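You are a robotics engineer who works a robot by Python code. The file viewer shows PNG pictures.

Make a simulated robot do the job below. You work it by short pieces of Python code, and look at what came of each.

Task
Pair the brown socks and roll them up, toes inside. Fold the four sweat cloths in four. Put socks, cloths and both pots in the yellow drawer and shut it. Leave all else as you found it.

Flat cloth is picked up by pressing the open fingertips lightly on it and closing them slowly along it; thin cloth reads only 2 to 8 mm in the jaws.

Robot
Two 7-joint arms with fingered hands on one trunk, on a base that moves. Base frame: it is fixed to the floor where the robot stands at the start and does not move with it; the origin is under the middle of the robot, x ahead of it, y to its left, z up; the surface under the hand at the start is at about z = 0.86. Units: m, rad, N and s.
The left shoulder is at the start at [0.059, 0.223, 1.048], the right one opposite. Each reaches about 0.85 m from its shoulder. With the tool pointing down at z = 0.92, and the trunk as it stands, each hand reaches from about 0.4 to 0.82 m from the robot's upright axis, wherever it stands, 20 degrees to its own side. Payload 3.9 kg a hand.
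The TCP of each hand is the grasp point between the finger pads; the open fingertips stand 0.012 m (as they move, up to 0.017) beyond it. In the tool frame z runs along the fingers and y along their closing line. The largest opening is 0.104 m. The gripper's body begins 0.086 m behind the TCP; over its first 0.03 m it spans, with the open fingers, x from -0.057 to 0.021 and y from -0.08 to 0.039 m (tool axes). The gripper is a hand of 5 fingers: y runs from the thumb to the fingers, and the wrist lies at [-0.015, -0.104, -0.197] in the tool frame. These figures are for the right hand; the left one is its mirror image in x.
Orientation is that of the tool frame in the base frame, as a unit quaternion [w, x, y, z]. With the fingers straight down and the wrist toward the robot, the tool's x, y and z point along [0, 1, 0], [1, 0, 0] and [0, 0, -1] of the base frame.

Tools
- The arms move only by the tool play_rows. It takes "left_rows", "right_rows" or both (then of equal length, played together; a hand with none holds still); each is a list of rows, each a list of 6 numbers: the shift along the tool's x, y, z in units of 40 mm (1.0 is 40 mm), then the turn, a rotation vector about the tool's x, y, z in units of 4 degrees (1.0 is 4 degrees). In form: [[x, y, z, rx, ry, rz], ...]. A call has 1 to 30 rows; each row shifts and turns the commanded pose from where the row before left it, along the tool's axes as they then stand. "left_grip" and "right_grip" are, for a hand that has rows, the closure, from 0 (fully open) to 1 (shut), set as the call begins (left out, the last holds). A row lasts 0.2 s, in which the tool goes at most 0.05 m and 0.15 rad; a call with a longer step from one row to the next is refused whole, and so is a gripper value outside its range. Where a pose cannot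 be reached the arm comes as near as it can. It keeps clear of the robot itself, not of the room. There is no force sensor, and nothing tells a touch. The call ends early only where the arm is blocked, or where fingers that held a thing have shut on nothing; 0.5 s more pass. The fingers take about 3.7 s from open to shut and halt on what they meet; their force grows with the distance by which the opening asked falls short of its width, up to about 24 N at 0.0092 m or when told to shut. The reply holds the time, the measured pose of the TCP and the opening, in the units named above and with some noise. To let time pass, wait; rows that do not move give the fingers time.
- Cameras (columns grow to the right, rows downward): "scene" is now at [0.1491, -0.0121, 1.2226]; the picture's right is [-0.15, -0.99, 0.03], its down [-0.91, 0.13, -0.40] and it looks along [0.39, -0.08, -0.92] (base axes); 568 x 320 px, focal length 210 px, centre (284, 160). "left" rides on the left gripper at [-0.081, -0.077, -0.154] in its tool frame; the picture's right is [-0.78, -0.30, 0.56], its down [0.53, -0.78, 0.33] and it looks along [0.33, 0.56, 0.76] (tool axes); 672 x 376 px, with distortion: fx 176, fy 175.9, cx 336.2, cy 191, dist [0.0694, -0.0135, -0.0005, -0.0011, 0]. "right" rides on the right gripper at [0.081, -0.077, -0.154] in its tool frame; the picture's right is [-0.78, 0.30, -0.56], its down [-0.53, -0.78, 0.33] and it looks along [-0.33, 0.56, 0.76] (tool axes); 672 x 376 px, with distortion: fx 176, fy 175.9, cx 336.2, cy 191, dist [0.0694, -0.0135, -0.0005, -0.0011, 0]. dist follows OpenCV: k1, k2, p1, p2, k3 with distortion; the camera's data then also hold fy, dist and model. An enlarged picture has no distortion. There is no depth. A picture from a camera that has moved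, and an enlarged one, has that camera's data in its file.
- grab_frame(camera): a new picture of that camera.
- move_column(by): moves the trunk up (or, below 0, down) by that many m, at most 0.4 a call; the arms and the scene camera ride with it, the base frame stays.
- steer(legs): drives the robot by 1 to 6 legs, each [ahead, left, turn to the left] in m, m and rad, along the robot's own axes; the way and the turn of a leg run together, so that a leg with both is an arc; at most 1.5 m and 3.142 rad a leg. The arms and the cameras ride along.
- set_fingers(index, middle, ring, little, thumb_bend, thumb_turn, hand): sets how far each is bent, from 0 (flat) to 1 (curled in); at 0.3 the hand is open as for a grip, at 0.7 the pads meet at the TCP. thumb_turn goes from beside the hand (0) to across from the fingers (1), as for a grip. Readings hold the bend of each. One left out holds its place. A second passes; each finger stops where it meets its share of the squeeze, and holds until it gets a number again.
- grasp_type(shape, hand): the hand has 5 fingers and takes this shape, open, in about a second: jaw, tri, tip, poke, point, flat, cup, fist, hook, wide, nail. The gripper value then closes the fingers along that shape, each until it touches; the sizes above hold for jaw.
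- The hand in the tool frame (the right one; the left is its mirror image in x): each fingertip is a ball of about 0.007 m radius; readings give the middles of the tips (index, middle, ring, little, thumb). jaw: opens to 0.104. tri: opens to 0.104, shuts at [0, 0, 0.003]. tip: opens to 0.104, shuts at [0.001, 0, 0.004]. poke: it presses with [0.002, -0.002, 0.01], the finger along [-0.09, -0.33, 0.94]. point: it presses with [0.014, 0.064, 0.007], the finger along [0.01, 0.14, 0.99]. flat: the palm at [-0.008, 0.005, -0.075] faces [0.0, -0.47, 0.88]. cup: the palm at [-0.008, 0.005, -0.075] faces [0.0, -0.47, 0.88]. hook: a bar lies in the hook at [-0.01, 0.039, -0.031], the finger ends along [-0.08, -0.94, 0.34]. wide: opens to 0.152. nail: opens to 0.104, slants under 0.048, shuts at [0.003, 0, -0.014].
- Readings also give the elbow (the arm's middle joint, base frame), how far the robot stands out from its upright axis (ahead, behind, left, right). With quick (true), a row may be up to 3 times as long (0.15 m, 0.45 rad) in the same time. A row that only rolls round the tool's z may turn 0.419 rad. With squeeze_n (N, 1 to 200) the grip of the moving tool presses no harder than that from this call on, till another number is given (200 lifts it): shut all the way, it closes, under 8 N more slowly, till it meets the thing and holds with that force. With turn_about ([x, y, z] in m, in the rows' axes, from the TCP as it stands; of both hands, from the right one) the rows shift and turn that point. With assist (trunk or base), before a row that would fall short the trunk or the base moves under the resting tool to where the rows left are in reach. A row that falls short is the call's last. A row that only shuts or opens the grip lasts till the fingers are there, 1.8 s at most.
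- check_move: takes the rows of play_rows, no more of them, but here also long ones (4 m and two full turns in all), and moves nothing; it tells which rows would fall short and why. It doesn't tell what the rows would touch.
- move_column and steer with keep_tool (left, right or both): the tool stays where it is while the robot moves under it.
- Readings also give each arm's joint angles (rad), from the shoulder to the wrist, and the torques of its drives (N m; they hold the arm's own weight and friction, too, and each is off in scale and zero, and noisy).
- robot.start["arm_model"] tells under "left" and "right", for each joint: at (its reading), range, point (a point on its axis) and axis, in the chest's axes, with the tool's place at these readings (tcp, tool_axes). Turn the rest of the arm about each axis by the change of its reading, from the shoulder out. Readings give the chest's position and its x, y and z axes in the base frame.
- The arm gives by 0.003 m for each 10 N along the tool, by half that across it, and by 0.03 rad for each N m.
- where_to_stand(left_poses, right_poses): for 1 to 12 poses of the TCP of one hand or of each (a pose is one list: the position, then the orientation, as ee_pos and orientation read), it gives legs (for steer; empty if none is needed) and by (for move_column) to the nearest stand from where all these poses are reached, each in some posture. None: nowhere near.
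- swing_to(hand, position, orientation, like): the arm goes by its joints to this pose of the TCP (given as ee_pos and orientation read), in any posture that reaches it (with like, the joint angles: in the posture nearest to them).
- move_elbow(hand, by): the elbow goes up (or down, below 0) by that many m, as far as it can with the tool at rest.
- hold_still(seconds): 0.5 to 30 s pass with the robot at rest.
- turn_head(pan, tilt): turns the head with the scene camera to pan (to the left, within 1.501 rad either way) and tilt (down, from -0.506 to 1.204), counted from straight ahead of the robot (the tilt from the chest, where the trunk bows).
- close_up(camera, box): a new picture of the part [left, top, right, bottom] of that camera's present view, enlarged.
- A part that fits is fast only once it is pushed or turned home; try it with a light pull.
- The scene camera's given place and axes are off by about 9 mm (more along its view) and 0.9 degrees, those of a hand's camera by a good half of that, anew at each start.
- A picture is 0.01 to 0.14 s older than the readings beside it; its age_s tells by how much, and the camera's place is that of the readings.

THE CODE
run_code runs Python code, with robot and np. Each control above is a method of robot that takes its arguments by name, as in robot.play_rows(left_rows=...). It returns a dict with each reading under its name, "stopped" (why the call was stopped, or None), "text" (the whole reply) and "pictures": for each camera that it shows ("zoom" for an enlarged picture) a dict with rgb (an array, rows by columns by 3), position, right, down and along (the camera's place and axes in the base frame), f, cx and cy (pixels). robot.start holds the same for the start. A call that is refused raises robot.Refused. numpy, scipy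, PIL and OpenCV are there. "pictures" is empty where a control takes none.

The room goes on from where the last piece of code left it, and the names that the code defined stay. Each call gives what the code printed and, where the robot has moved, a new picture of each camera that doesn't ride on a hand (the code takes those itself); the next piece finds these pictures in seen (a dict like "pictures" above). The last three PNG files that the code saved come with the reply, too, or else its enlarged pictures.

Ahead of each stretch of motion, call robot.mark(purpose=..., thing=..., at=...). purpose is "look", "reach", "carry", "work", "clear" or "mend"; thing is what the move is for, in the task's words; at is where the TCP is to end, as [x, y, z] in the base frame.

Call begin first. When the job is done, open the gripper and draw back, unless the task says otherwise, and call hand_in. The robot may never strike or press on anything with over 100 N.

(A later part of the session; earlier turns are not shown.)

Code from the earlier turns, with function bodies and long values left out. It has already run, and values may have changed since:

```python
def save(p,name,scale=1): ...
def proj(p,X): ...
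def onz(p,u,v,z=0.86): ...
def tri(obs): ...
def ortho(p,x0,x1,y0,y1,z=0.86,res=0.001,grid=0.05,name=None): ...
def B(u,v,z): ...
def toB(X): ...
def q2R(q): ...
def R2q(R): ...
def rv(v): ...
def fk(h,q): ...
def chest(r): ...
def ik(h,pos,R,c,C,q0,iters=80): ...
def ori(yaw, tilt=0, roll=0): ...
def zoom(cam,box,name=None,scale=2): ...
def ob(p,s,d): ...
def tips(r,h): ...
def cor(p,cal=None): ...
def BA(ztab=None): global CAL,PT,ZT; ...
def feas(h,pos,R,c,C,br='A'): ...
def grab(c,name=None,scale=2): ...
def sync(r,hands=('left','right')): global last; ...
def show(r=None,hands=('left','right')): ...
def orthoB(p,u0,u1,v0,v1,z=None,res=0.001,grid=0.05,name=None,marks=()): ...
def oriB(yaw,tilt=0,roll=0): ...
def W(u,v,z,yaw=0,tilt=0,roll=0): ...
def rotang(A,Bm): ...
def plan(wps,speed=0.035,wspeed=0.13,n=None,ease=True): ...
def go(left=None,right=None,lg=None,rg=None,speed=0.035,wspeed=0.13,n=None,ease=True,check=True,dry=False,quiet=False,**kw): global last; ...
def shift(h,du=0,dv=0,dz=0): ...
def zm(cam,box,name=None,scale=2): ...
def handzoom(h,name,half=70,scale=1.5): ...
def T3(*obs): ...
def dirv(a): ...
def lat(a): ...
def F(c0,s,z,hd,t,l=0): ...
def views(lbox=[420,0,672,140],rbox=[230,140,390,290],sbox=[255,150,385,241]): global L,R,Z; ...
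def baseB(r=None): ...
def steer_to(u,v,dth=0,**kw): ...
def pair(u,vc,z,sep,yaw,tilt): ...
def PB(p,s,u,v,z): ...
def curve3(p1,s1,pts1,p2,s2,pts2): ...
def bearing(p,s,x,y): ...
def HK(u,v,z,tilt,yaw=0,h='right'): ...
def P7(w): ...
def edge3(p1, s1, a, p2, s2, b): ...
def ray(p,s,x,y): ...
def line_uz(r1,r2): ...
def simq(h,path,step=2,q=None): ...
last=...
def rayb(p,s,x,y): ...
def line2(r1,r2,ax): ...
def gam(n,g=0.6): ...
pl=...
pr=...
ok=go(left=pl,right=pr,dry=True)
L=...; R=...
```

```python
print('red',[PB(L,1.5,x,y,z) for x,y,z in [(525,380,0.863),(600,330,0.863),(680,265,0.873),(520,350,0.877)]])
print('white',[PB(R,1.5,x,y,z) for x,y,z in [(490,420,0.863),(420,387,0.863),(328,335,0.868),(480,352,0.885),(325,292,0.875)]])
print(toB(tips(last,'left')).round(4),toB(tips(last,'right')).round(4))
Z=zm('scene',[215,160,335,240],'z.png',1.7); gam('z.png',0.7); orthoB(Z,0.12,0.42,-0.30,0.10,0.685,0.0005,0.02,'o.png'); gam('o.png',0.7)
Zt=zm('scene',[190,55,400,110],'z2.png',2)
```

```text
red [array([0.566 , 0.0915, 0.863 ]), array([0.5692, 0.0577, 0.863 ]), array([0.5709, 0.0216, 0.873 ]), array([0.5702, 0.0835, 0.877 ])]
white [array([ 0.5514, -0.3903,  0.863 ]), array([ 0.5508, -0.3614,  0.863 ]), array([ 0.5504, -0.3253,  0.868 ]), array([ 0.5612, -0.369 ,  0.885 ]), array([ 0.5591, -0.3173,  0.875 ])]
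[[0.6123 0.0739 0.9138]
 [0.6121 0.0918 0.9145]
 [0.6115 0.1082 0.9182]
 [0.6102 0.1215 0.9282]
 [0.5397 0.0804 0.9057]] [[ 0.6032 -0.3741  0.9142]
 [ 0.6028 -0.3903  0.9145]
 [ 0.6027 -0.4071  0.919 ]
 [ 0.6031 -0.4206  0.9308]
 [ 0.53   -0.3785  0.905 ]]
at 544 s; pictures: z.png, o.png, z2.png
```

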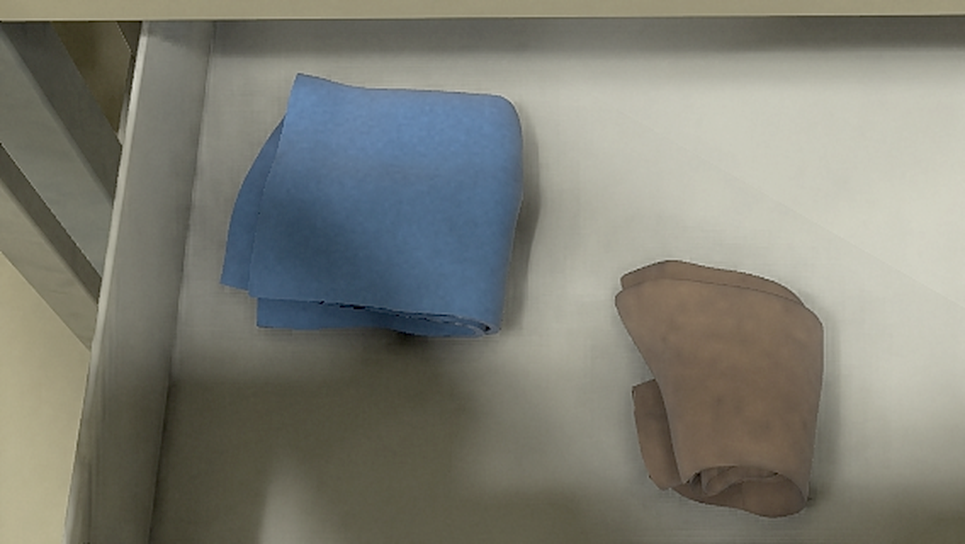

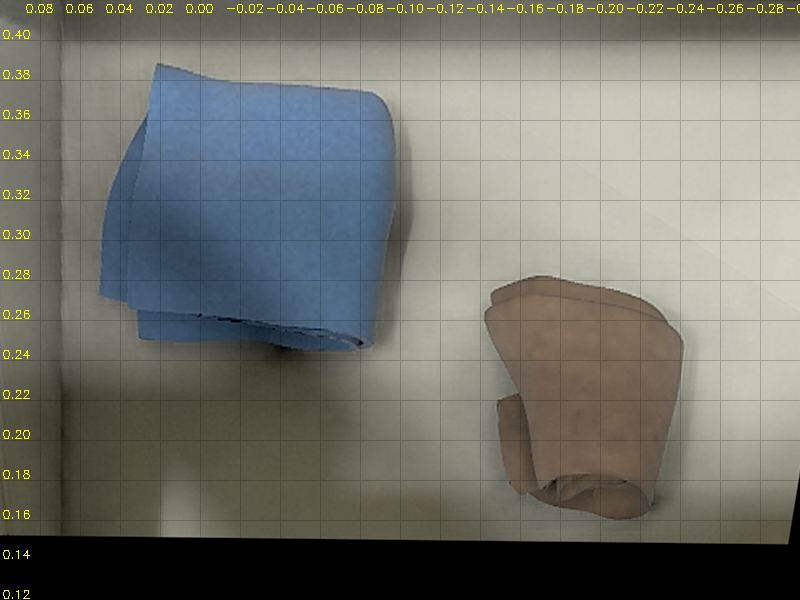

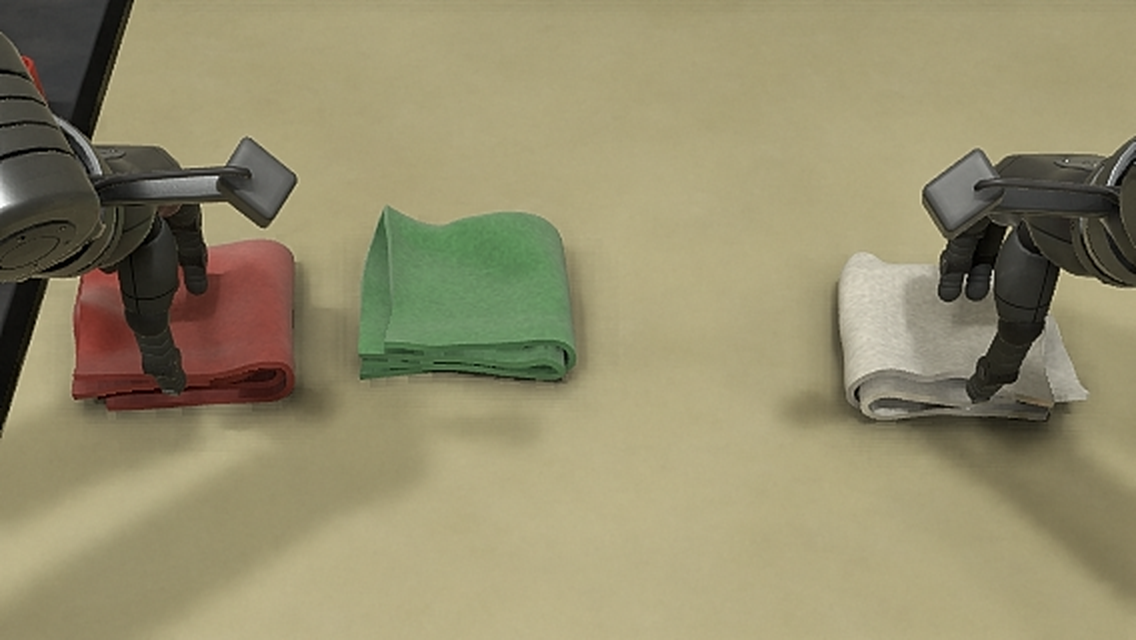

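```python
pl0=[W(0.607,0.082,0.90,0,14),W(0.612,0.082,0.94,0,8)]; pr0=[W(0.591,-0.378,0.90,0,14),W(0.596,-0.378,0.94,0,8)]
pl1=[W(0.56,0.072,0.978,-10,3),W(0.36,0.02,0.975,-55,0),W(0.205,-0.045,0.895,-84,0),W(0.16,-0.072,0.80,-90,4),W(0.158,-0.074,0.775,-90,8)]
pr1=[W(0.545,-0.372,0.978,10,3),W(0.36,-0.34,0.975,55,0),W(0.205,-0.305,0.895,84,0),W(0.156,-0.29,0.80,90,4),W(0.154,-0.289,0.775,90,8)]
pl2=[W(0.158,-0.06,0.747,-90,7),W(0.158,-0.02,0.746,-90,4)]; pr2=[W(0.154,-0.303,0.747,90,7),W(0.154,-0.343,0.746,90,4)]
print(go(left=pl0+pl1+pl2,right=pr0+pr1+pr2,dry=True)); simq('right',pr0+pr1+pr2,3); simq('left',pl0+pl1+pl2,3)
```

```text
CHECK 24 rows: every row is in reach
True
   0 0.0 [ 1.15  0.79 -1.17  1.46  0.72 -0.93  0.76] [[0.18, -0.54, 1.08], [0.44, -0.39, 1.08]]
   3 0.0 [ 1.3   0.8  -1.16  1.44  0.99 -1.07  0.52] [[0.19, -0.55, 1.11], [0.45, -0.4, 1.16]]
   6 0.0 [ 1.26  1.   -1.13  1.73  1.27 -1.08  0.22] [[0.14, -0.59, 1.12], [0.39, -0.42, 1.17]]
   9 0.0 [ 1.2   1.17 -1.1   1.95  1.54 -1.07 -0.13] [[0.09, -0.62, 1.13], [0.33, -0.43, 1.17]]
   12 0.0 [ 1.11  1.32 -1.1   2.18  1.7  -1.02 -0.4 ] [[0.05, -0.63, 1.14], [0.27, -0.43, 1.15]]
   15 0.0 [ 0.95  1.4  -1.21  2.35  1.68 -0.9  -0.67] [[0.02, -0.64, 1.14], [0.21, -0.41, 1.1]]
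   18 0.0 [ 0.73  1.37 -1.37  2.32  1.54 -0.66 -0.89] [[0.01, -0.64, 1.12], [0.17, -0.41, 1.0]]
   21 0.0 [ 0.62  1.36 -1.43  2.11  1.77 -0.56 -1.3 ] [[0.01, -0.64, 1.11], [0.17, -0.45, 0.93]]
   22 0.0 [ 0.62  1.39 -1.42  2.09  1.81 -0.57 -1.35] [[0.0, -0.64, 1.11], [0.17, -0.46, 0.94]]
   0 0.0 [ 1.41  0.64 -1.57  1.45  0.7  -0.95  1.11] [[0.23, 0.3, 1.12], [0.45, 0.1, 1.08]]
   3 0.0 [ 1.53  0.63 -1.55  1.38  0.98 -0.99  0.86] [[0.24, 0.3, 1.16], [0.47, 0.1, 1.15]]
   6 0.0 [ 1.56  0.81 -1.54  1.72  1.16 -1.    0.62] [[0.21, 0.35, 1.17], [0.4, 0.12, 1.17]]
   9 0.0 [ 1.56  0.94 -1.53  2.    1.33 -0.96  0.36] [[0.18, 0.38, 1.17], [0.34, 0.12, 1.17]]
   12 0.0 [ 1.53  0.98 -1.55  2.23  1.4  -0.93  0.19] [[0.17, 0.38, 1.16], [0.28, 0.1, 1.16]]
   15 0.0 [ 1.41  0.92 -1.64  2.39  1.23 -0.87  0.16] [[0.18, 0.37, 1.14], [0.22, 0.07, 1.11]]
   18 0.0 [ 1.19  0.82 -1.76  2.38  0.92 -0.77  0.15] [[0.18, 0.35, 1.08], [0.18, 0.05, 1.03]]
   21 0.0 [ 1.    0.83 -1.88  2.17  0.77 -0.48 -0.01] [[0.16, 0.35, 1.04], [0.17, 0.07, 0.93]]
   23 0.0 [ 1.07  0.92 -1.95  2.2   0.84 -0.47 -0.09] [[0.15, 0.37, 1.06], [0.17, 0.1, 0.94]]
at 544 s; pictures: scene
```

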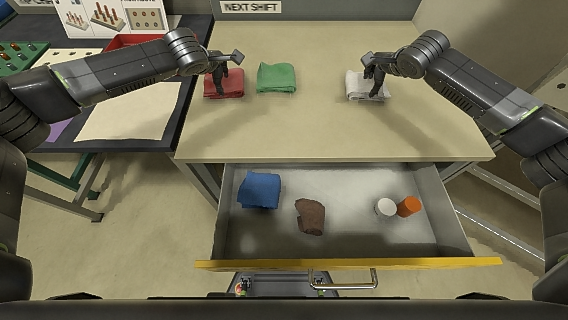

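```python
robot.mark(purpose='reach',thing='red and white sweat cloths',at=B(0.59,0.082,0.875).tolist())
go(left=[W(0.587,0.082,0.893,0,7.5),W(0.5895,0.082,0.8755,0,7.5)],right=[W(0.572,-0.378,0.893,0,7.5),W(0.574,-0.378,0.8755,0,7.5)],speed=0.016)
go(left=W(0.605,0.082,0.8745,0,17),right=W(0.5895,-0.378,0.8745,0,17),lg=1.0,rg=1.0,n=10,ease=False,squeeze_n=12)
robot.mark(purpose='carry',thing='red and white sweat cloths into the yellow drawer',at=B(0.158,-0.06,0.747).tolist())
go(left=pl0,right=pr0,speed=0.02)
L=zm('left',[262,100,482,320],'l.png',1.5); R=zm('right',[190,100,410,320],'r.png',1.5); Z=zm('scene',[190,45,410,115],'z.png',2)
```

```text
t 545.0 stopped None base [-0.0165, -0.1109, 0.378] chest [-0.0357, -0.1201, 1.1802] pitch 1.9
left uvz [0.5895 0.0821 0.8774] err mm [0.  0.1 1.9] rot err [-0.2  0.1  0.1] gap 0.0582 bend [0.48, 0.48, 0.48, 0.48, 0.47, 1.0]
   tipz [0.8778 0.8785 0.8822 0.8922 0.87  ] q [1.382, 0.62, -1.593, 1.388, 0.728, -0.911, 1.094] tau [13.18, 0.99, 4.35, 1.35, -0.67, 0.29, 0.01] elbow [0.24 0.3  1.12]
right uvz [ 0.5746 -0.3789  0.8775] err mm [ 0.6 -0.9  2. ] rot err [-0.4  0.1  0.1] gap 0.0582 bend [0.48, 0.48, 0.47, 0.48, 0.48, 1.0]
   tipz [0.8782 0.8785 0.883  0.8948 0.8692] q [1.127, 0.775, -1.19, 1.414, 0.737, -0.913, 0.745] tau [13.41, 1.85, 5.58, 1.93, -0.13, 0.37, 0.03] elbow [ 0.18 -0.54  1.07]
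t 547.6 stopped None base [-0.0165, -0.1108, 0.378] chest [-0.0362, -0.1198, 1.1802] pitch 1.9
left uvz [0.6063 0.0823 0.8787] err mm [1.3 0.3 4.2] rot err [-0.4  0.1  0. ] gap 0.008 bend [0.66, 0.67, 0.7, 0.71, 0.64, 1.0]
   tipz [0.8766 0.8777 0.8788 0.8916 0.8709] q [1.314, 0.632, -1.564, 1.415, 0.45, -0.848, 1.258] tau [10.13, 0.84, 2.84, 2.43, 0.33, -0.15, 0.0] elbow [0.23 0.3  1.1 ]
right uvz [ 0.5911 -0.3781  0.8796] err mm [ 1.6 -0.1  5.1] rot err [-0.4  0.2 -0. ] gap 0.0034 bend [0.65, 0.66, 0.7, 0.72, 0.68, 1.0]
   tipz [0.8779 0.8774 0.8803 0.8918 0.871 ] q [1.052, 0.782, -1.152, 1.44, 0.518, -0.784, 0.873] tau [9.97, 3.8, 3.61, 1.42, 0.22, -0.4, -0.1] elbow [ 0.17 -0.54  1.06]
t 549.5 stopped None base [-0.0165, -0.1109, 0.378] chest [-0.0339, -0.1193, 1.1802] pitch 2.0
left uvz [0.6125 0.0825 0.9386] err mm [ 0.5  0.5 -1.4] rot err [0.1 0.3 0.2] gap 0.0066 bend [0.68, 0.68, 0.71, 0.71, 0.65, 1.0]
   tipz [0.9361 0.9359 0.9389 0.9515 0.9335] q [1.485, 0.597, -1.557, 1.335, 0.857, -0.969, 0.972] tau [16.91, 0.36, 5.51, 1.15, -1.12, 0.67, 0.0] elbow [0.25 0.29 1.15]
right uvz [ 0.597  -0.379   0.9393] err mm [ 1.  -1.  -0.7] rot err [ 0.   0.1 -0. ] gap 0.0021 bend [0.65, 0.68, 0.71, 0.72, 0.67, 1.0]
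   tipz [0.9338 0.9368 0.9384 0.9516 0.9339] q [1.237, 0.742, -1.145, 1.367, 0.831, -1.012, 0.646] tau [17.95, 2.0, 7.45, 1.95, -0.47, 0.66, -0.03] elbow [ 0.19 -0.53  1.1 ]
at 550 s; pictures: scene, l.png, r.png, z.png
```

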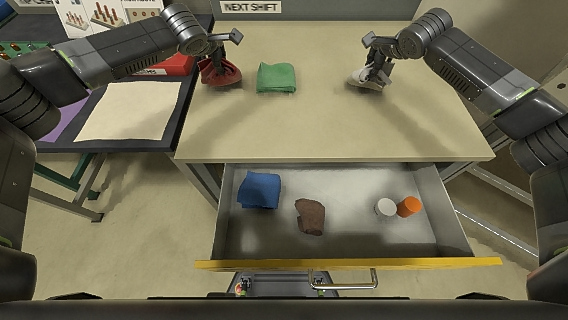

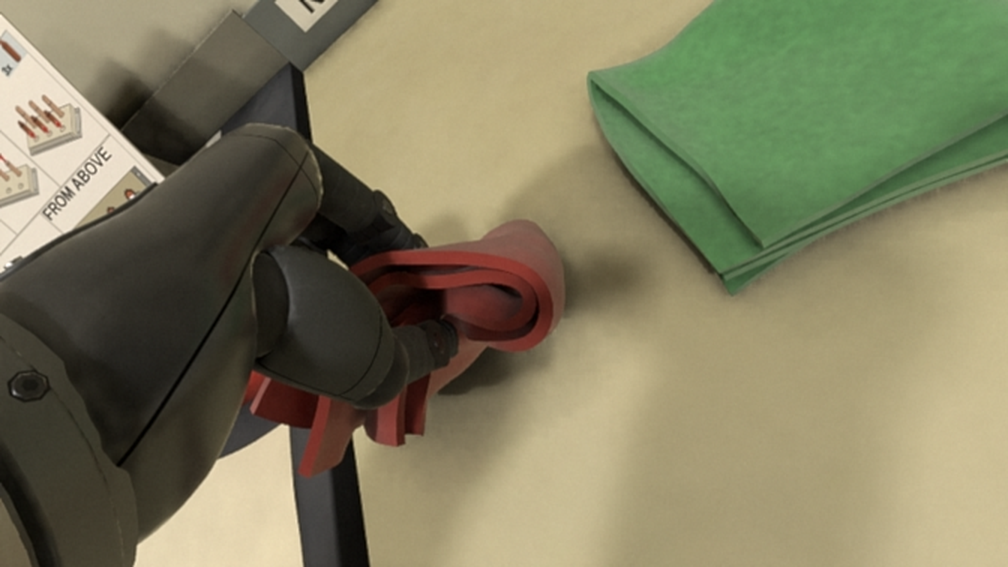

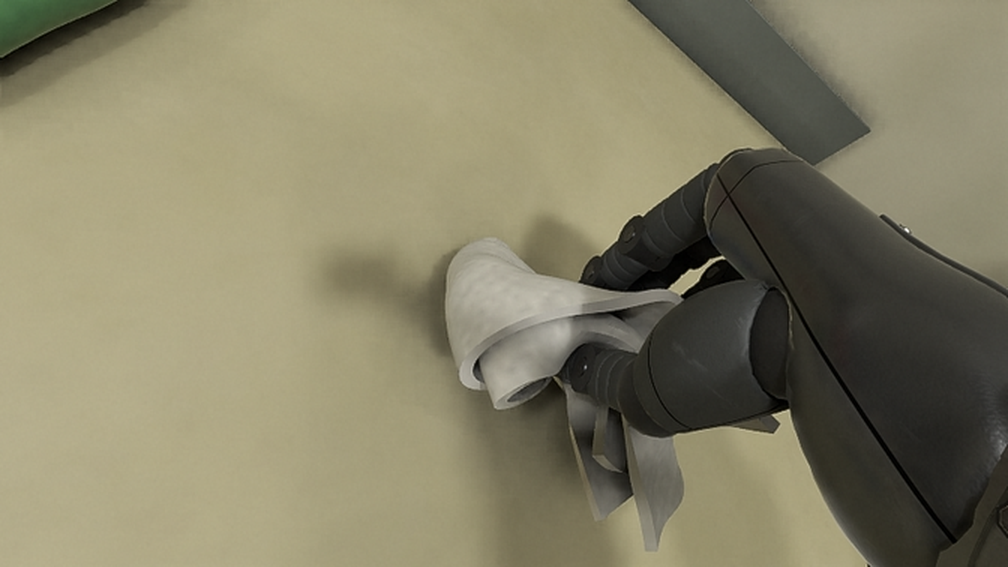

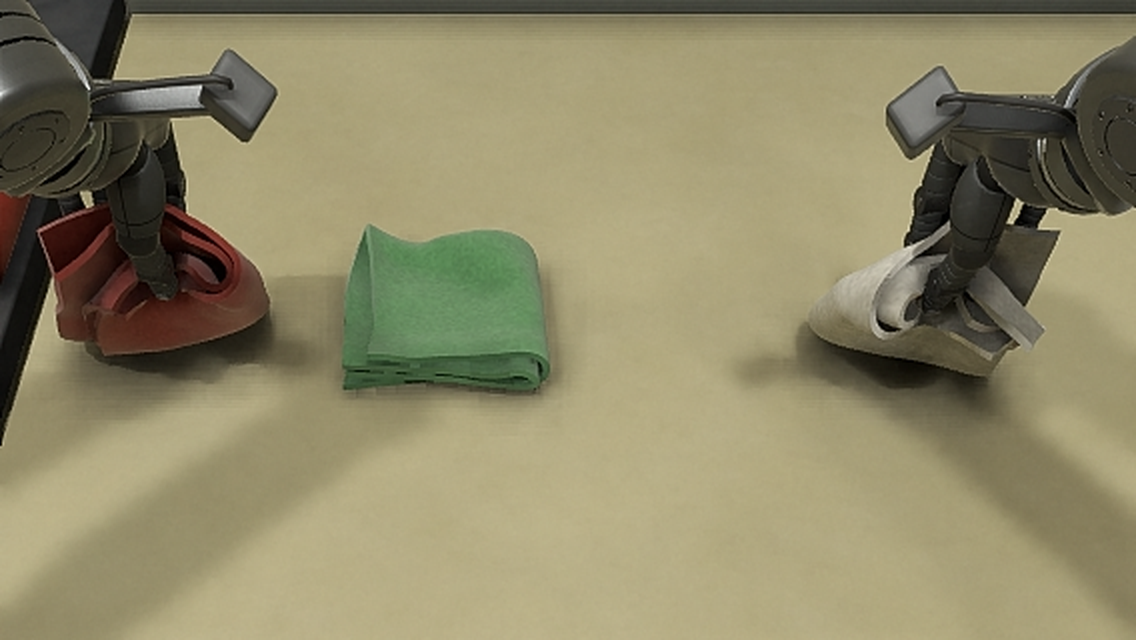

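```python
go(left=pl1,right=pr1,speed=0.032)
L=zm('left',[262,100,482,320],'l.png',1.5); gam('l.png'); R=zm('right',[190,100,410,320],'r.png',1.5); gam('r.png'); Z=zm('scene',[225,190,405,280],'z.png',2); gam('z.png',0.7)
```

```text
t 554.3 stopped None base [-0.0165, -0.1108, 0.378] chest [-0.0366, -0.1208, 1.1805] pitch 1.9
left uvz [ 0.1575 -0.0742  0.7739] err mm [-0.5 -0.2 -1.1] rot err [-0.1 -0.2 -0.1] gap 0.0021 bend [0.65, 0.7, 0.72, 0.71, 0.67, 0.98]
   tipz [0.77   0.7705 0.7734 0.7862 0.7689] q [1.012, 0.813, -1.827, 2.227, 0.794, -0.538, 0.021] tau [9.0, 2.96, 3.73, 7.08, -0.08, 0.98, -0.02] elbow [0.16 0.35 1.04]
right uvz [ 0.1538 -0.2895  0.7737] err mm [-0.2 -0.5 -1.3] rot err [-0.1  0.1  0. ] gap 0.0015 bend [0.63, 0.7, 0.71, 0.72, 0.68, 0.98]
   tipz [0.7696 0.772  0.7736 0.7862 0.7689] q [0.644, 1.326, -1.405, 2.192, 1.7, -0.559, -1.154] tau [5.63, 7.29, 5.15, 3.71, 0.43, 0.34, -0.12] elbow [ 0.01 -0.63  1.1 ]
at 555 s; pictures: scene, l.png, r.png, z.png
```

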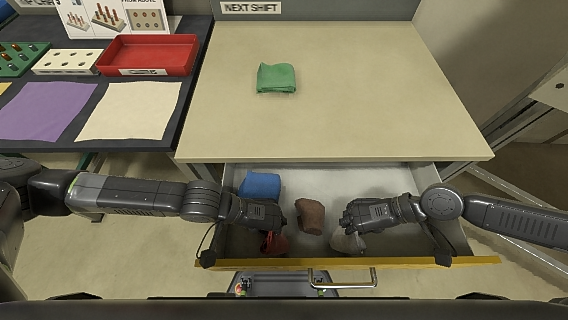

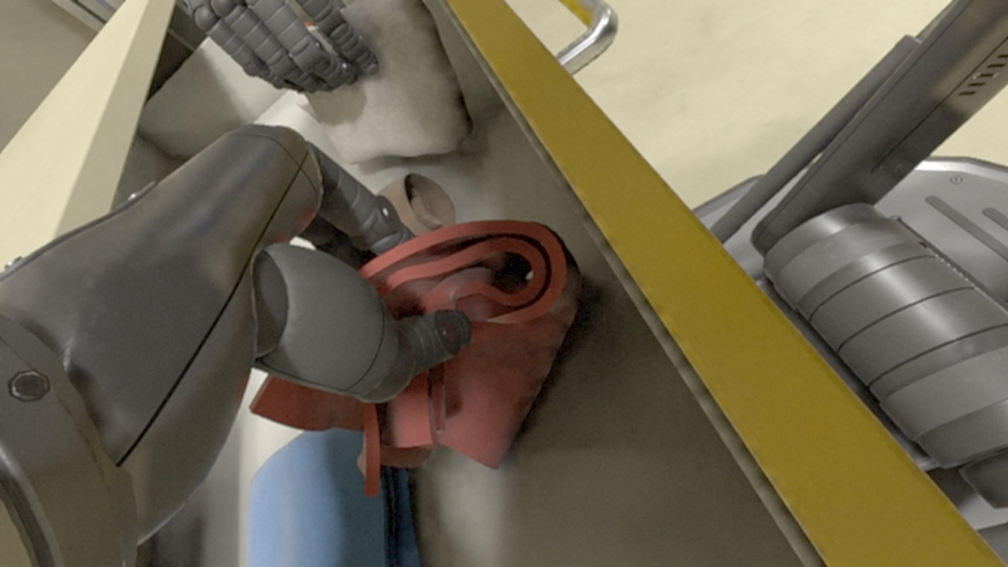

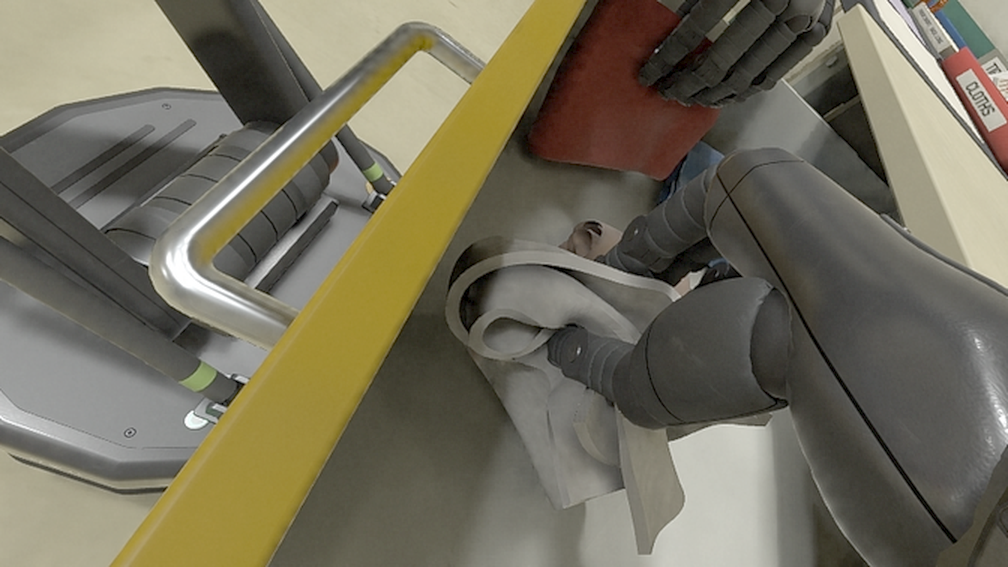

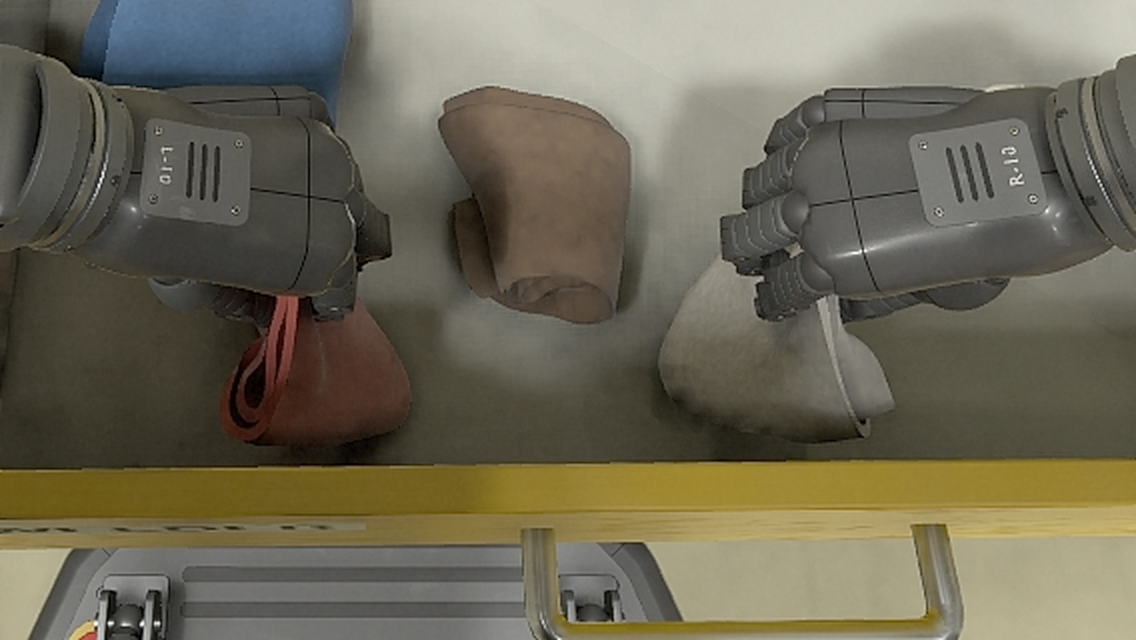

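```python
print('red spine far',T3((Z,2,408,405),(R,1.5,534,148)))
print('red loose far (upper?)',[PB(R,1.5,665,178,z) for z in (0.68,0.70)],'lower corner from left cam',[PB(L,1.5,497,467,z) for z in (0.68,0.70,0.72)],[PB(L,1.5,420,465,z) for z in (0.68,0.70,0.72)])
print(T3((L,1.5,497,467),(R,1.5,665,178)),T3((L,1.5,420,465),(R,1.5,665,178)))
print('white spine far',T3((Z,2,662,372),(L,1.5,462,145)),'loose',[PB(L,1.5,350,162,z) for z in (0.68,0.70)],[PB(R,1.5,560,508,z) for z in (0.68,0.70,0.72)])
```

```text
red spine far (array([ 0.1213, -0.123 ,  0.6891]), [0.0025, 0.0025])
red loose far (upper?) [array([ 0.246 , -0.0363,  0.68  ]), array([ 0.2313, -0.0659,  0.7   ])] lower corner from left cam [array([ 0.1914, -0.0337,  0.68  ]), array([ 0.1823, -0.0287,  0.7   ]), array([ 0.1732, -0.0236,  0.72  ])] [array([ 0.2368, -0.0508,  0.68  ]), array([ 0.2239, -0.0443,  0.7   ]), array([ 0.2111, -0.0378,  0.72  ])]
(array([ 0.2202, -0.0412,  0.675 ]), [0.0244, 0.0244]) (array([ 0.2365, -0.0493,  0.687 ]), [0.0035, 0.0035])
white spine far (array([ 0.1354, -0.2439,  0.6894]), [0.0015, 0.0015]) loose [array([ 0.242 , -0.3332,  0.68  ]), array([ 0.2287, -0.3031,  0.7   ])] [array([ 0.2153, -0.331 ,  0.68  ]), array([ 0.2033, -0.3356,  0.7   ]), array([ 0.1912, -0.3401,  0.72  ])]
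at 555 s; pictures: none, as the robot has not moved
```

```python
pl=[W(0.163,-0.098,0.779,-118,22)]; pr=[W(0.161,-0.275,0.779,120,22)]
pl2=[W(0.162,-0.086,0.762,-116,21),W(0.16,-0.062,0.745,-106,16),W(0.158,-0.052,0.74,-100,10)]; pr2=[W(0.16,-0.285,0.762,118,21),W(0.158,-0.305,0.745,107,16),W(0.156,-0.312,0.74,100,10)]
ok=go(left=pl+pl2,right=pr+pr2,dry=True); simq('right',pl[:0]+pr+pr2,2); simq('left',pl+pl2,2)
if ok:
    go(left=pl,right=pr,speed=0.02,wspeed=0.11)
    L=zm('left',[262,60,502,320],'l.png',1.5); gam('l.png'); R=zm('right',[170,60,410,320],'r.png',1.5); gam('r.png'); Z=zm('scene',[225,190,405,280],'z.png',2); gam('z.png',0.7)
```

```text
CHECK 10 rows: every row is in reach
   0 0.0 [ 0.65  1.31 -1.39  2.17  1.76 -0.6  -1.22] [[0.02, -0.63, 1.1], [0.18, -0.42, 0.95]]
   2 0.0 [ 0.68  1.22 -1.35  2.05  1.99 -0.81 -1.51] [[0.03, -0.62, 1.08], [0.21, -0.42, 0.94]]
   4 0.0 [ 0.7   1.12 -1.33  1.9   2.13 -1.05 -1.74] [[0.05, -0.61, 1.06], [0.25, -0.42, 0.93]]
   6 0.0 [ 0.64  1.16 -1.34  1.86  2.13 -0.98 -1.81] [[0.04, -0.61, 1.06], [0.23, -0.44, 0.91]]
   8 0.0 [ 0.61  1.25 -1.37  1.97  2.   -0.76 -1.64] [[0.02, -0.63, 1.08], [0.2, -0.45, 0.91]]
   9 0.0 [ 0.61  1.26 -1.38  1.99  1.95 -0.72 -1.57] [[0.02, -0.63, 1.08], [0.19, -0.44, 0.92]]
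   0 0.0 [ 1.06  0.79 -1.86  2.2   0.87 -0.5  -0.04] [[0.17, 0.34, 1.05], [0.18, 0.05, 0.95]]
   2 0.0 [ 1.35  0.65 -2.17  2.08  1.52 -0.2  -0.61] [[0.22, 0.31, 1.1], [0.21, 0.05, 0.94]]
   4 0.0 [ 1.13  0.7  -1.88  1.94  2.07 -0.53 -1.37] [[0.2, 0.32, 1.05], [0.25, 0.05, 0.93]]
   6 0.0 [ 1.08  0.76 -1.91  1.94  2.04 -0.47 -1.4 ] [[0.18, 0.33, 1.05], [0.23, 0.07, 0.91]]
   8 0.0 [ 1.35  0.69 -2.3   2.05  1.5  -0.11 -0.68] [[0.21, 0.32, 1.1], [0.2, 0.08, 0.91]]
   9 0.0 [ 1.28  0.74 -2.21  2.07  1.21 -0.2  -0.42] [[0.2, 0.33, 1.09], [0.2, 0.08, 0.92]]
t 558.2 stopped None base [-0.0165, -0.1108, 0.378] chest [-0.0359, -0.1204, 1.1806] pitch 1.9
left uvz [ 0.1635 -0.098   0.778 ] err mm [ 0.5 -0.  -1. ] rot err [ 0.1 -0.2  0. ] gap 0.002 bend [0.65, 0.7, 0.72, 0.71, 0.67, 0.97]
   tipz [0.7762 0.7766 0.7776 0.7904 0.7711] q [1.084, 0.691, -1.817, 1.904, 2.115, -0.616, -1.456] tau [10.48, 2.15, 4.34, 5.77, 0.65, 0.07, -0.03] elbow [0.19 0.32 1.04]
right uvz [ 0.1625 -0.2744  0.7781] err mm [ 1.5  0.6 -0.9] rot err [ 0.2 -0.2  0.1] gap 0.0014 bend [0.63, 0.7, 0.71, 0.72, 0.69, 0.98]
   tipz [0.7765 0.7785 0.7784 0.7908 0.7712] q [0.695, 1.094, -1.306, 1.871, 2.135, -1.117, -1.782] tau [8.46, 6.52, 5.45, 3.52, 0.87, -0.33, -0.09] elbow [ 0.06 -0.6   1.05]
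at 559 s; pictures: scene, l.png, r.png, z.png
```

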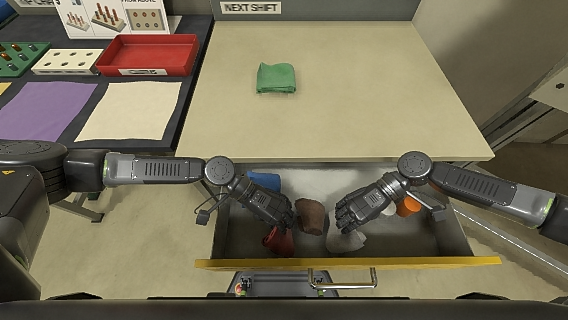

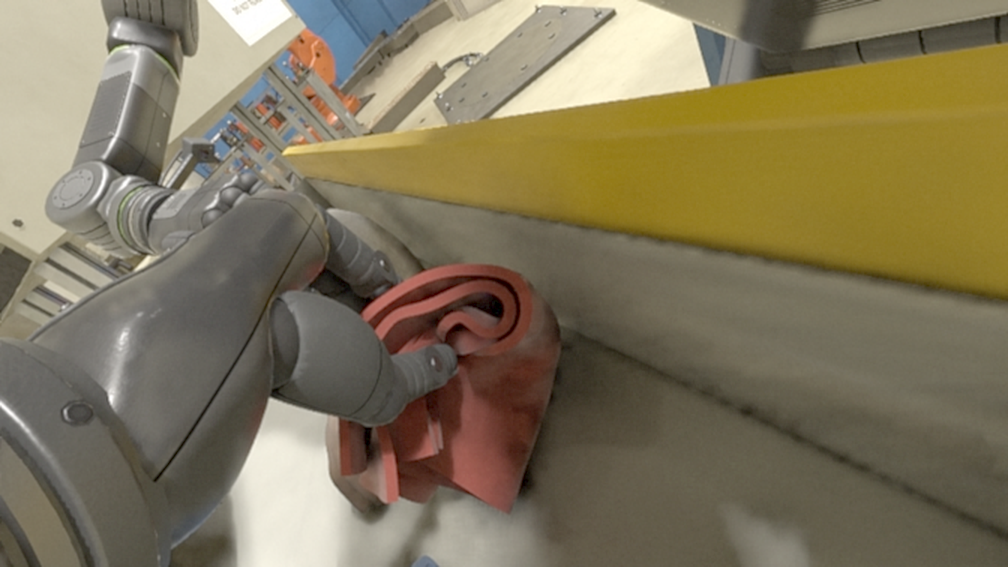

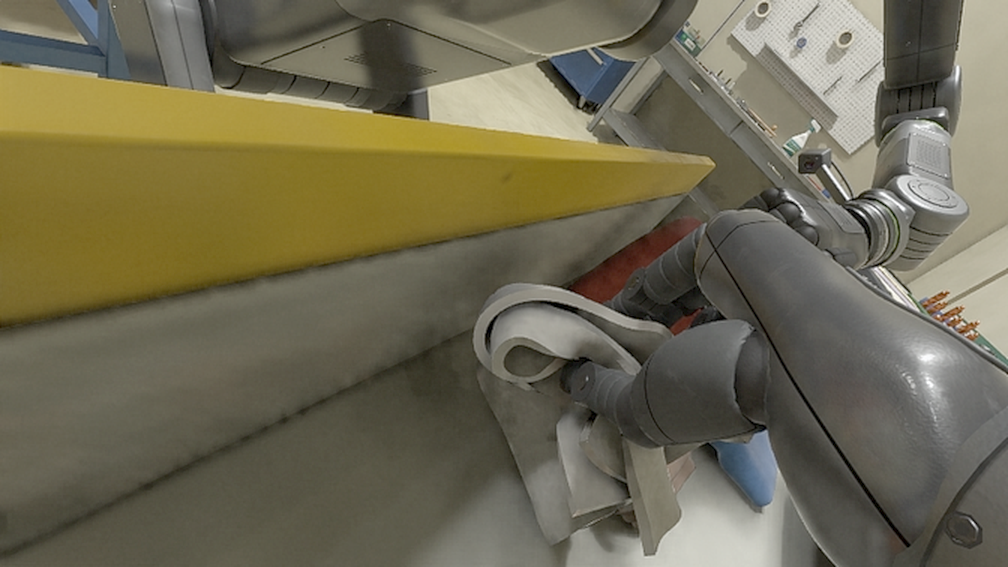

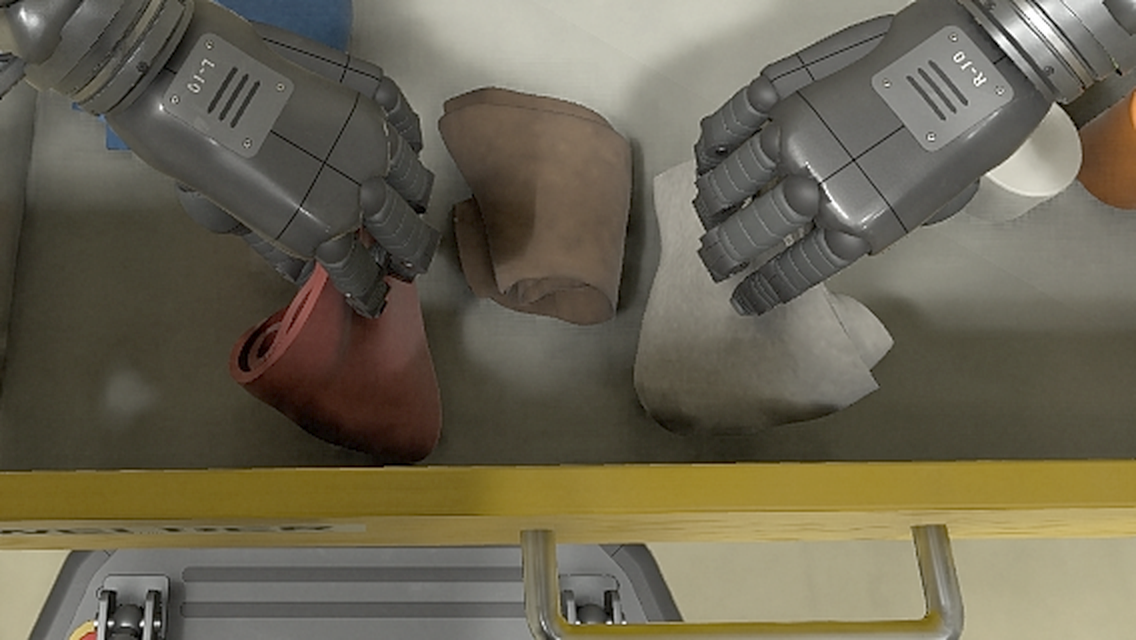

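```python
print('red lower',[PB(L,1.5,510,512,z) for z in (0.675,0.69,0.705)],'upper',[PB(L,1.5,430,500,z) for z in (0.675,0.69,0.705)])
print('white lower',[PB(R,1.5,553,545,z) for z in (0.675,0.69,0.705)],'upper',[PB(Z,2,655,180,z) for z in (0.675,0.69,0.705)])
print([PB(Z,2,x,y,0.69) for x,y in [(440,420),(420,290),(636,380)]])
L2=zm('left',[300,170,420,320],'l.png',1.5); gam('l.png'); R2=zm('right',[252,170,372,320],'r.png',1.5); gam('r.png')
```

```text
red lower [array([ 0.1987, -0.0741,  0.675 ]), array([ 0.1961, -0.0653,  0.69  ]), array([ 0.1935, -0.0565,  0.705 ])] upper [array([ 0.2328, -0.1195,  0.675 ]), array([ 0.2278, -0.1076,  0.69  ]), array([ 0.2229, -0.0957,  0.705 ])]
white lower [array([ 0.2248, -0.2798,  0.675 ]), array([ 0.2199, -0.2897,  0.69  ]), array([ 0.2151, -0.2997,  0.705 ])] upper [array([ 0.2338, -0.2551,  0.675 ]), array([ 0.2293, -0.2517,  0.69  ]), array([ 0.2248, -0.2484,  0.705 ])]
[array([ 0.1175, -0.1378,  0.69  ]), array([ 0.1762, -0.1303,  0.69  ]), array([ 0.1338, -0.231 ,  0.69  ])]
at 559 s; pictures: l.png, r.png
```

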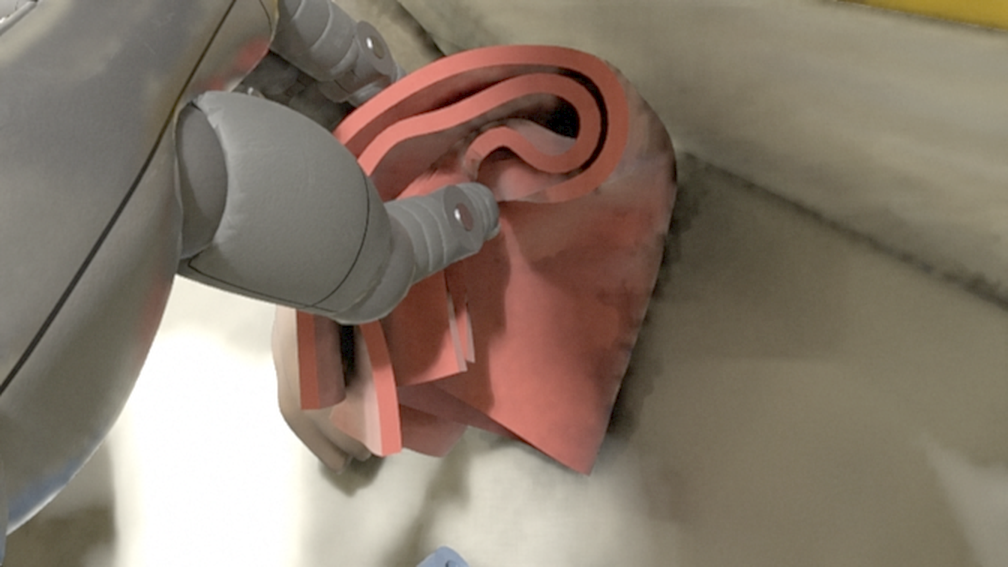

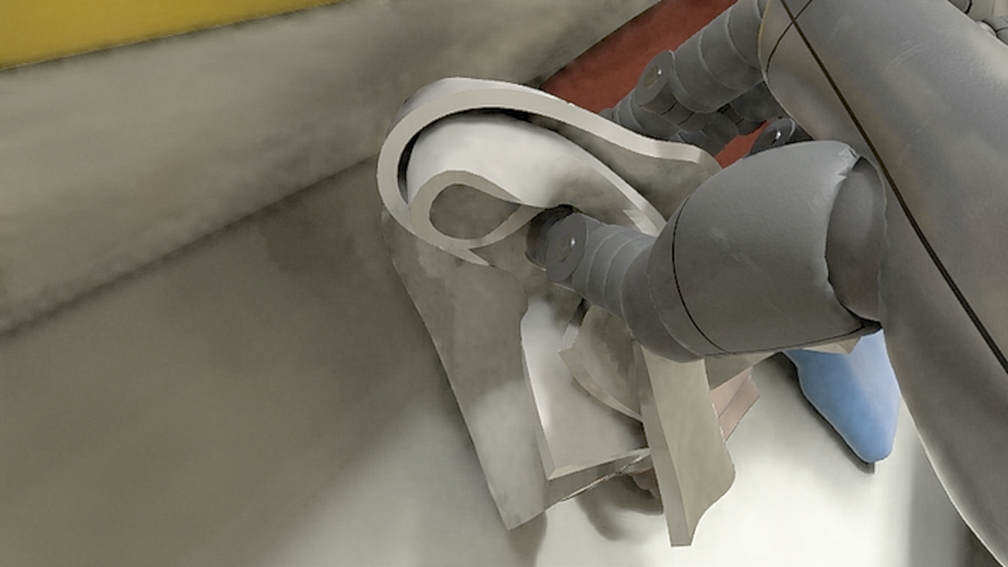

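```python
pl=[W(0.163,-0.098,0.771,-118,22),W(0.163,-0.077,0.768,-117,21),W(0.162,-0.057,0.761,-113,17),W(0.160,-0.043,0.75,-108,11)]
pr=[W(0.161,-0.276,0.772,120,22),W(0.16,-0.291,0.767,118,21),W(0.159,-0.306,0.758,113,17),W(0.157,-0.318,0.746,107,11)]
go(left=pl,right=pr,speed=0.012,wspeed=0.09)
L=zm('left',[280,130,460,320],'l.png',1.5); gam('l.png'); R=zm('right',[212,130,392,320],'r.png',1.5); gam('r.png'); Z=zm('scene',[225,190,405,280],'z.png',2); gam('z.png',0.7)
```

```text
t 561.5 stopped None base [-0.0165, -0.1108, 0.378] chest [-0.0362, -0.1205, 1.1803] pitch 1.9
left uvz [ 0.1603 -0.0427  0.7496] err mm [ 0.3  0.3 -0.4] rot err [-0.2 -0.1  0. ] gap 0.0006 bend [0.65, 0.7, 0.72, 0.72, 0.67, 0.98]
   tipz [0.7455 0.7465 0.7492 0.7621 0.7448] q [1.251, 0.784, -2.105, 2.046, 1.761, -0.354, -1.065] tau [9.81, 1.85, 4.12, 5.23, 0.23, 0.44, -0.09] elbow [0.19 0.34 1.08]
right uvz [ 0.1589 -0.3174  0.7448] err mm [ 1.9  0.6 -1.2] rot err [-0.  -0.2  0.2] gap 0.0004 bend [0.64, 0.7, 0.71, 0.72, 0.69, 0.98]
   tipz [0.741  0.7424 0.7439 0.7563 0.7391] q [0.609, 1.239, -1.325, 1.953, 1.986, -0.857, -1.667] tau [6.25, 8.41, 5.33, 3.42, 0.68, -0.2, -0.09] elbow [ 0.03 -0.63  1.08]
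at 562 s; pictures: scene, l.png, r.png, z.png
```

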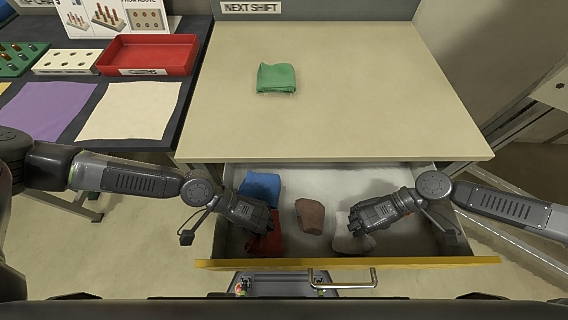

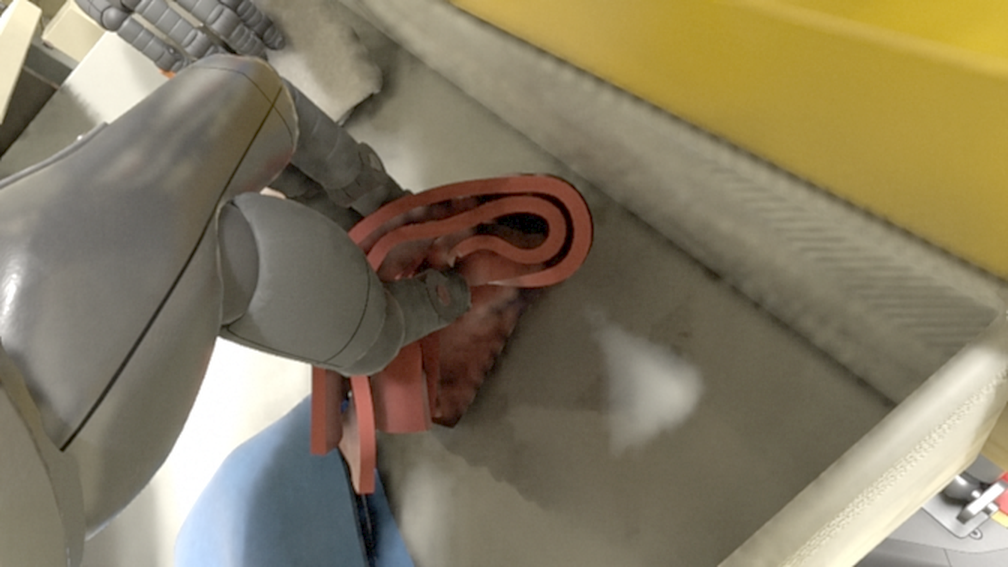

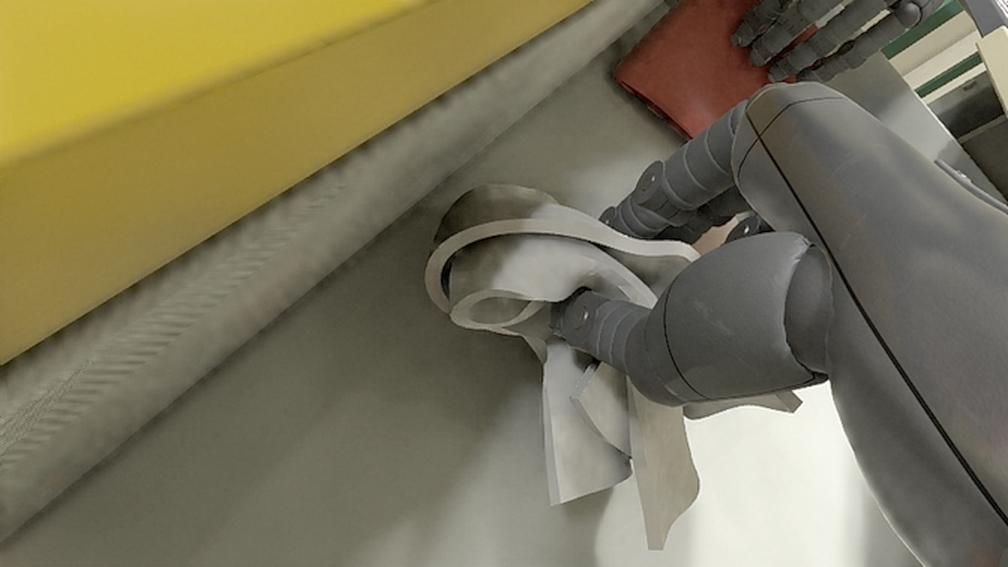

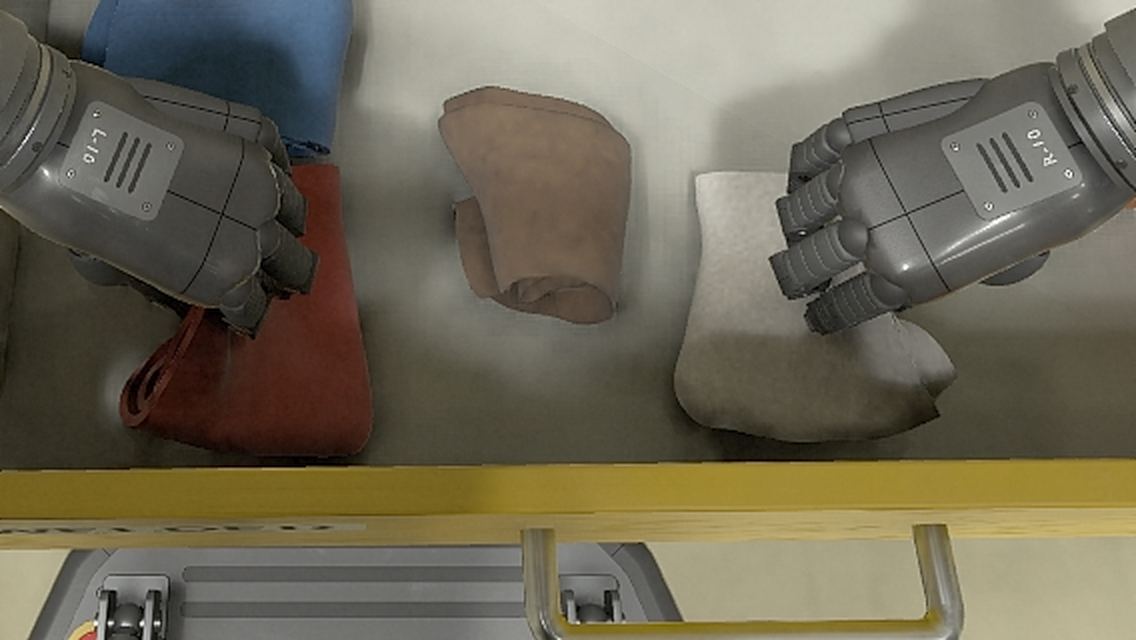

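```python
robot.mark(purpose='clear',thing='red and white sweat cloths',at=B(0.16,-0.013,0.75).tolist())
go(left=W(0.160,-0.013,0.751,-98,3),right=W(0.158,-0.354,0.747,98,4),lg=0.15,rg=0.12,n=11,ease=False)
L=zm('left',[280,110,480,310],'l.png',1.5); gam('l.png'); R=zm('right',[192,110,392,310],'r.png',1.5); gam('r.png'); Z=zm('scene',[225,190,405,280],'z.png',2); gam('z.png',0.7)
```

```text
t 564.6 stopped None base [-0.0165, -0.1108, 0.378] chest [-0.0365, -0.1207, 1.1804] pitch 1.9
left uvz [ 0.1606 -0.013   0.7508] err mm [ 0.6 -0.  -0.2] rot err [ 0.2 -0.1 -0.1] gap 0.0891 bend [0.35, 0.36, 0.36, 0.39, 0.37, 0.98]
   tipz [0.7499 0.7491 0.7527 0.7673 0.7448] q [1.206, 0.885, -2.049, 2.173, 1.112, -0.45, -0.368] tau [8.69, 2.48, 3.67, 6.03, 0.05, 0.85, -0.05] elbow [0.17 0.36 1.08]
right uvz [ 0.159  -0.3537  0.7463] err mm [ 1.   0.3 -0.7] rot err [ 0.2 -0.1  0. ] gap 0.0907 bend [0.35, 0.35, 0.35, 0.35, 0.36, 0.98]
   tipz [0.7467 0.7458 0.7497 0.7661 0.7396] q [0.593, 1.356, -1.335, 2.033, 1.864, -0.728, -1.494] tau [6.43, 8.18, 4.71, 3.15, 0.43, 0.03, -0.01] elbow [ 0.   -0.64  1.11]
at 565 s; pictures: scene, l.png, r.png, z.png
```

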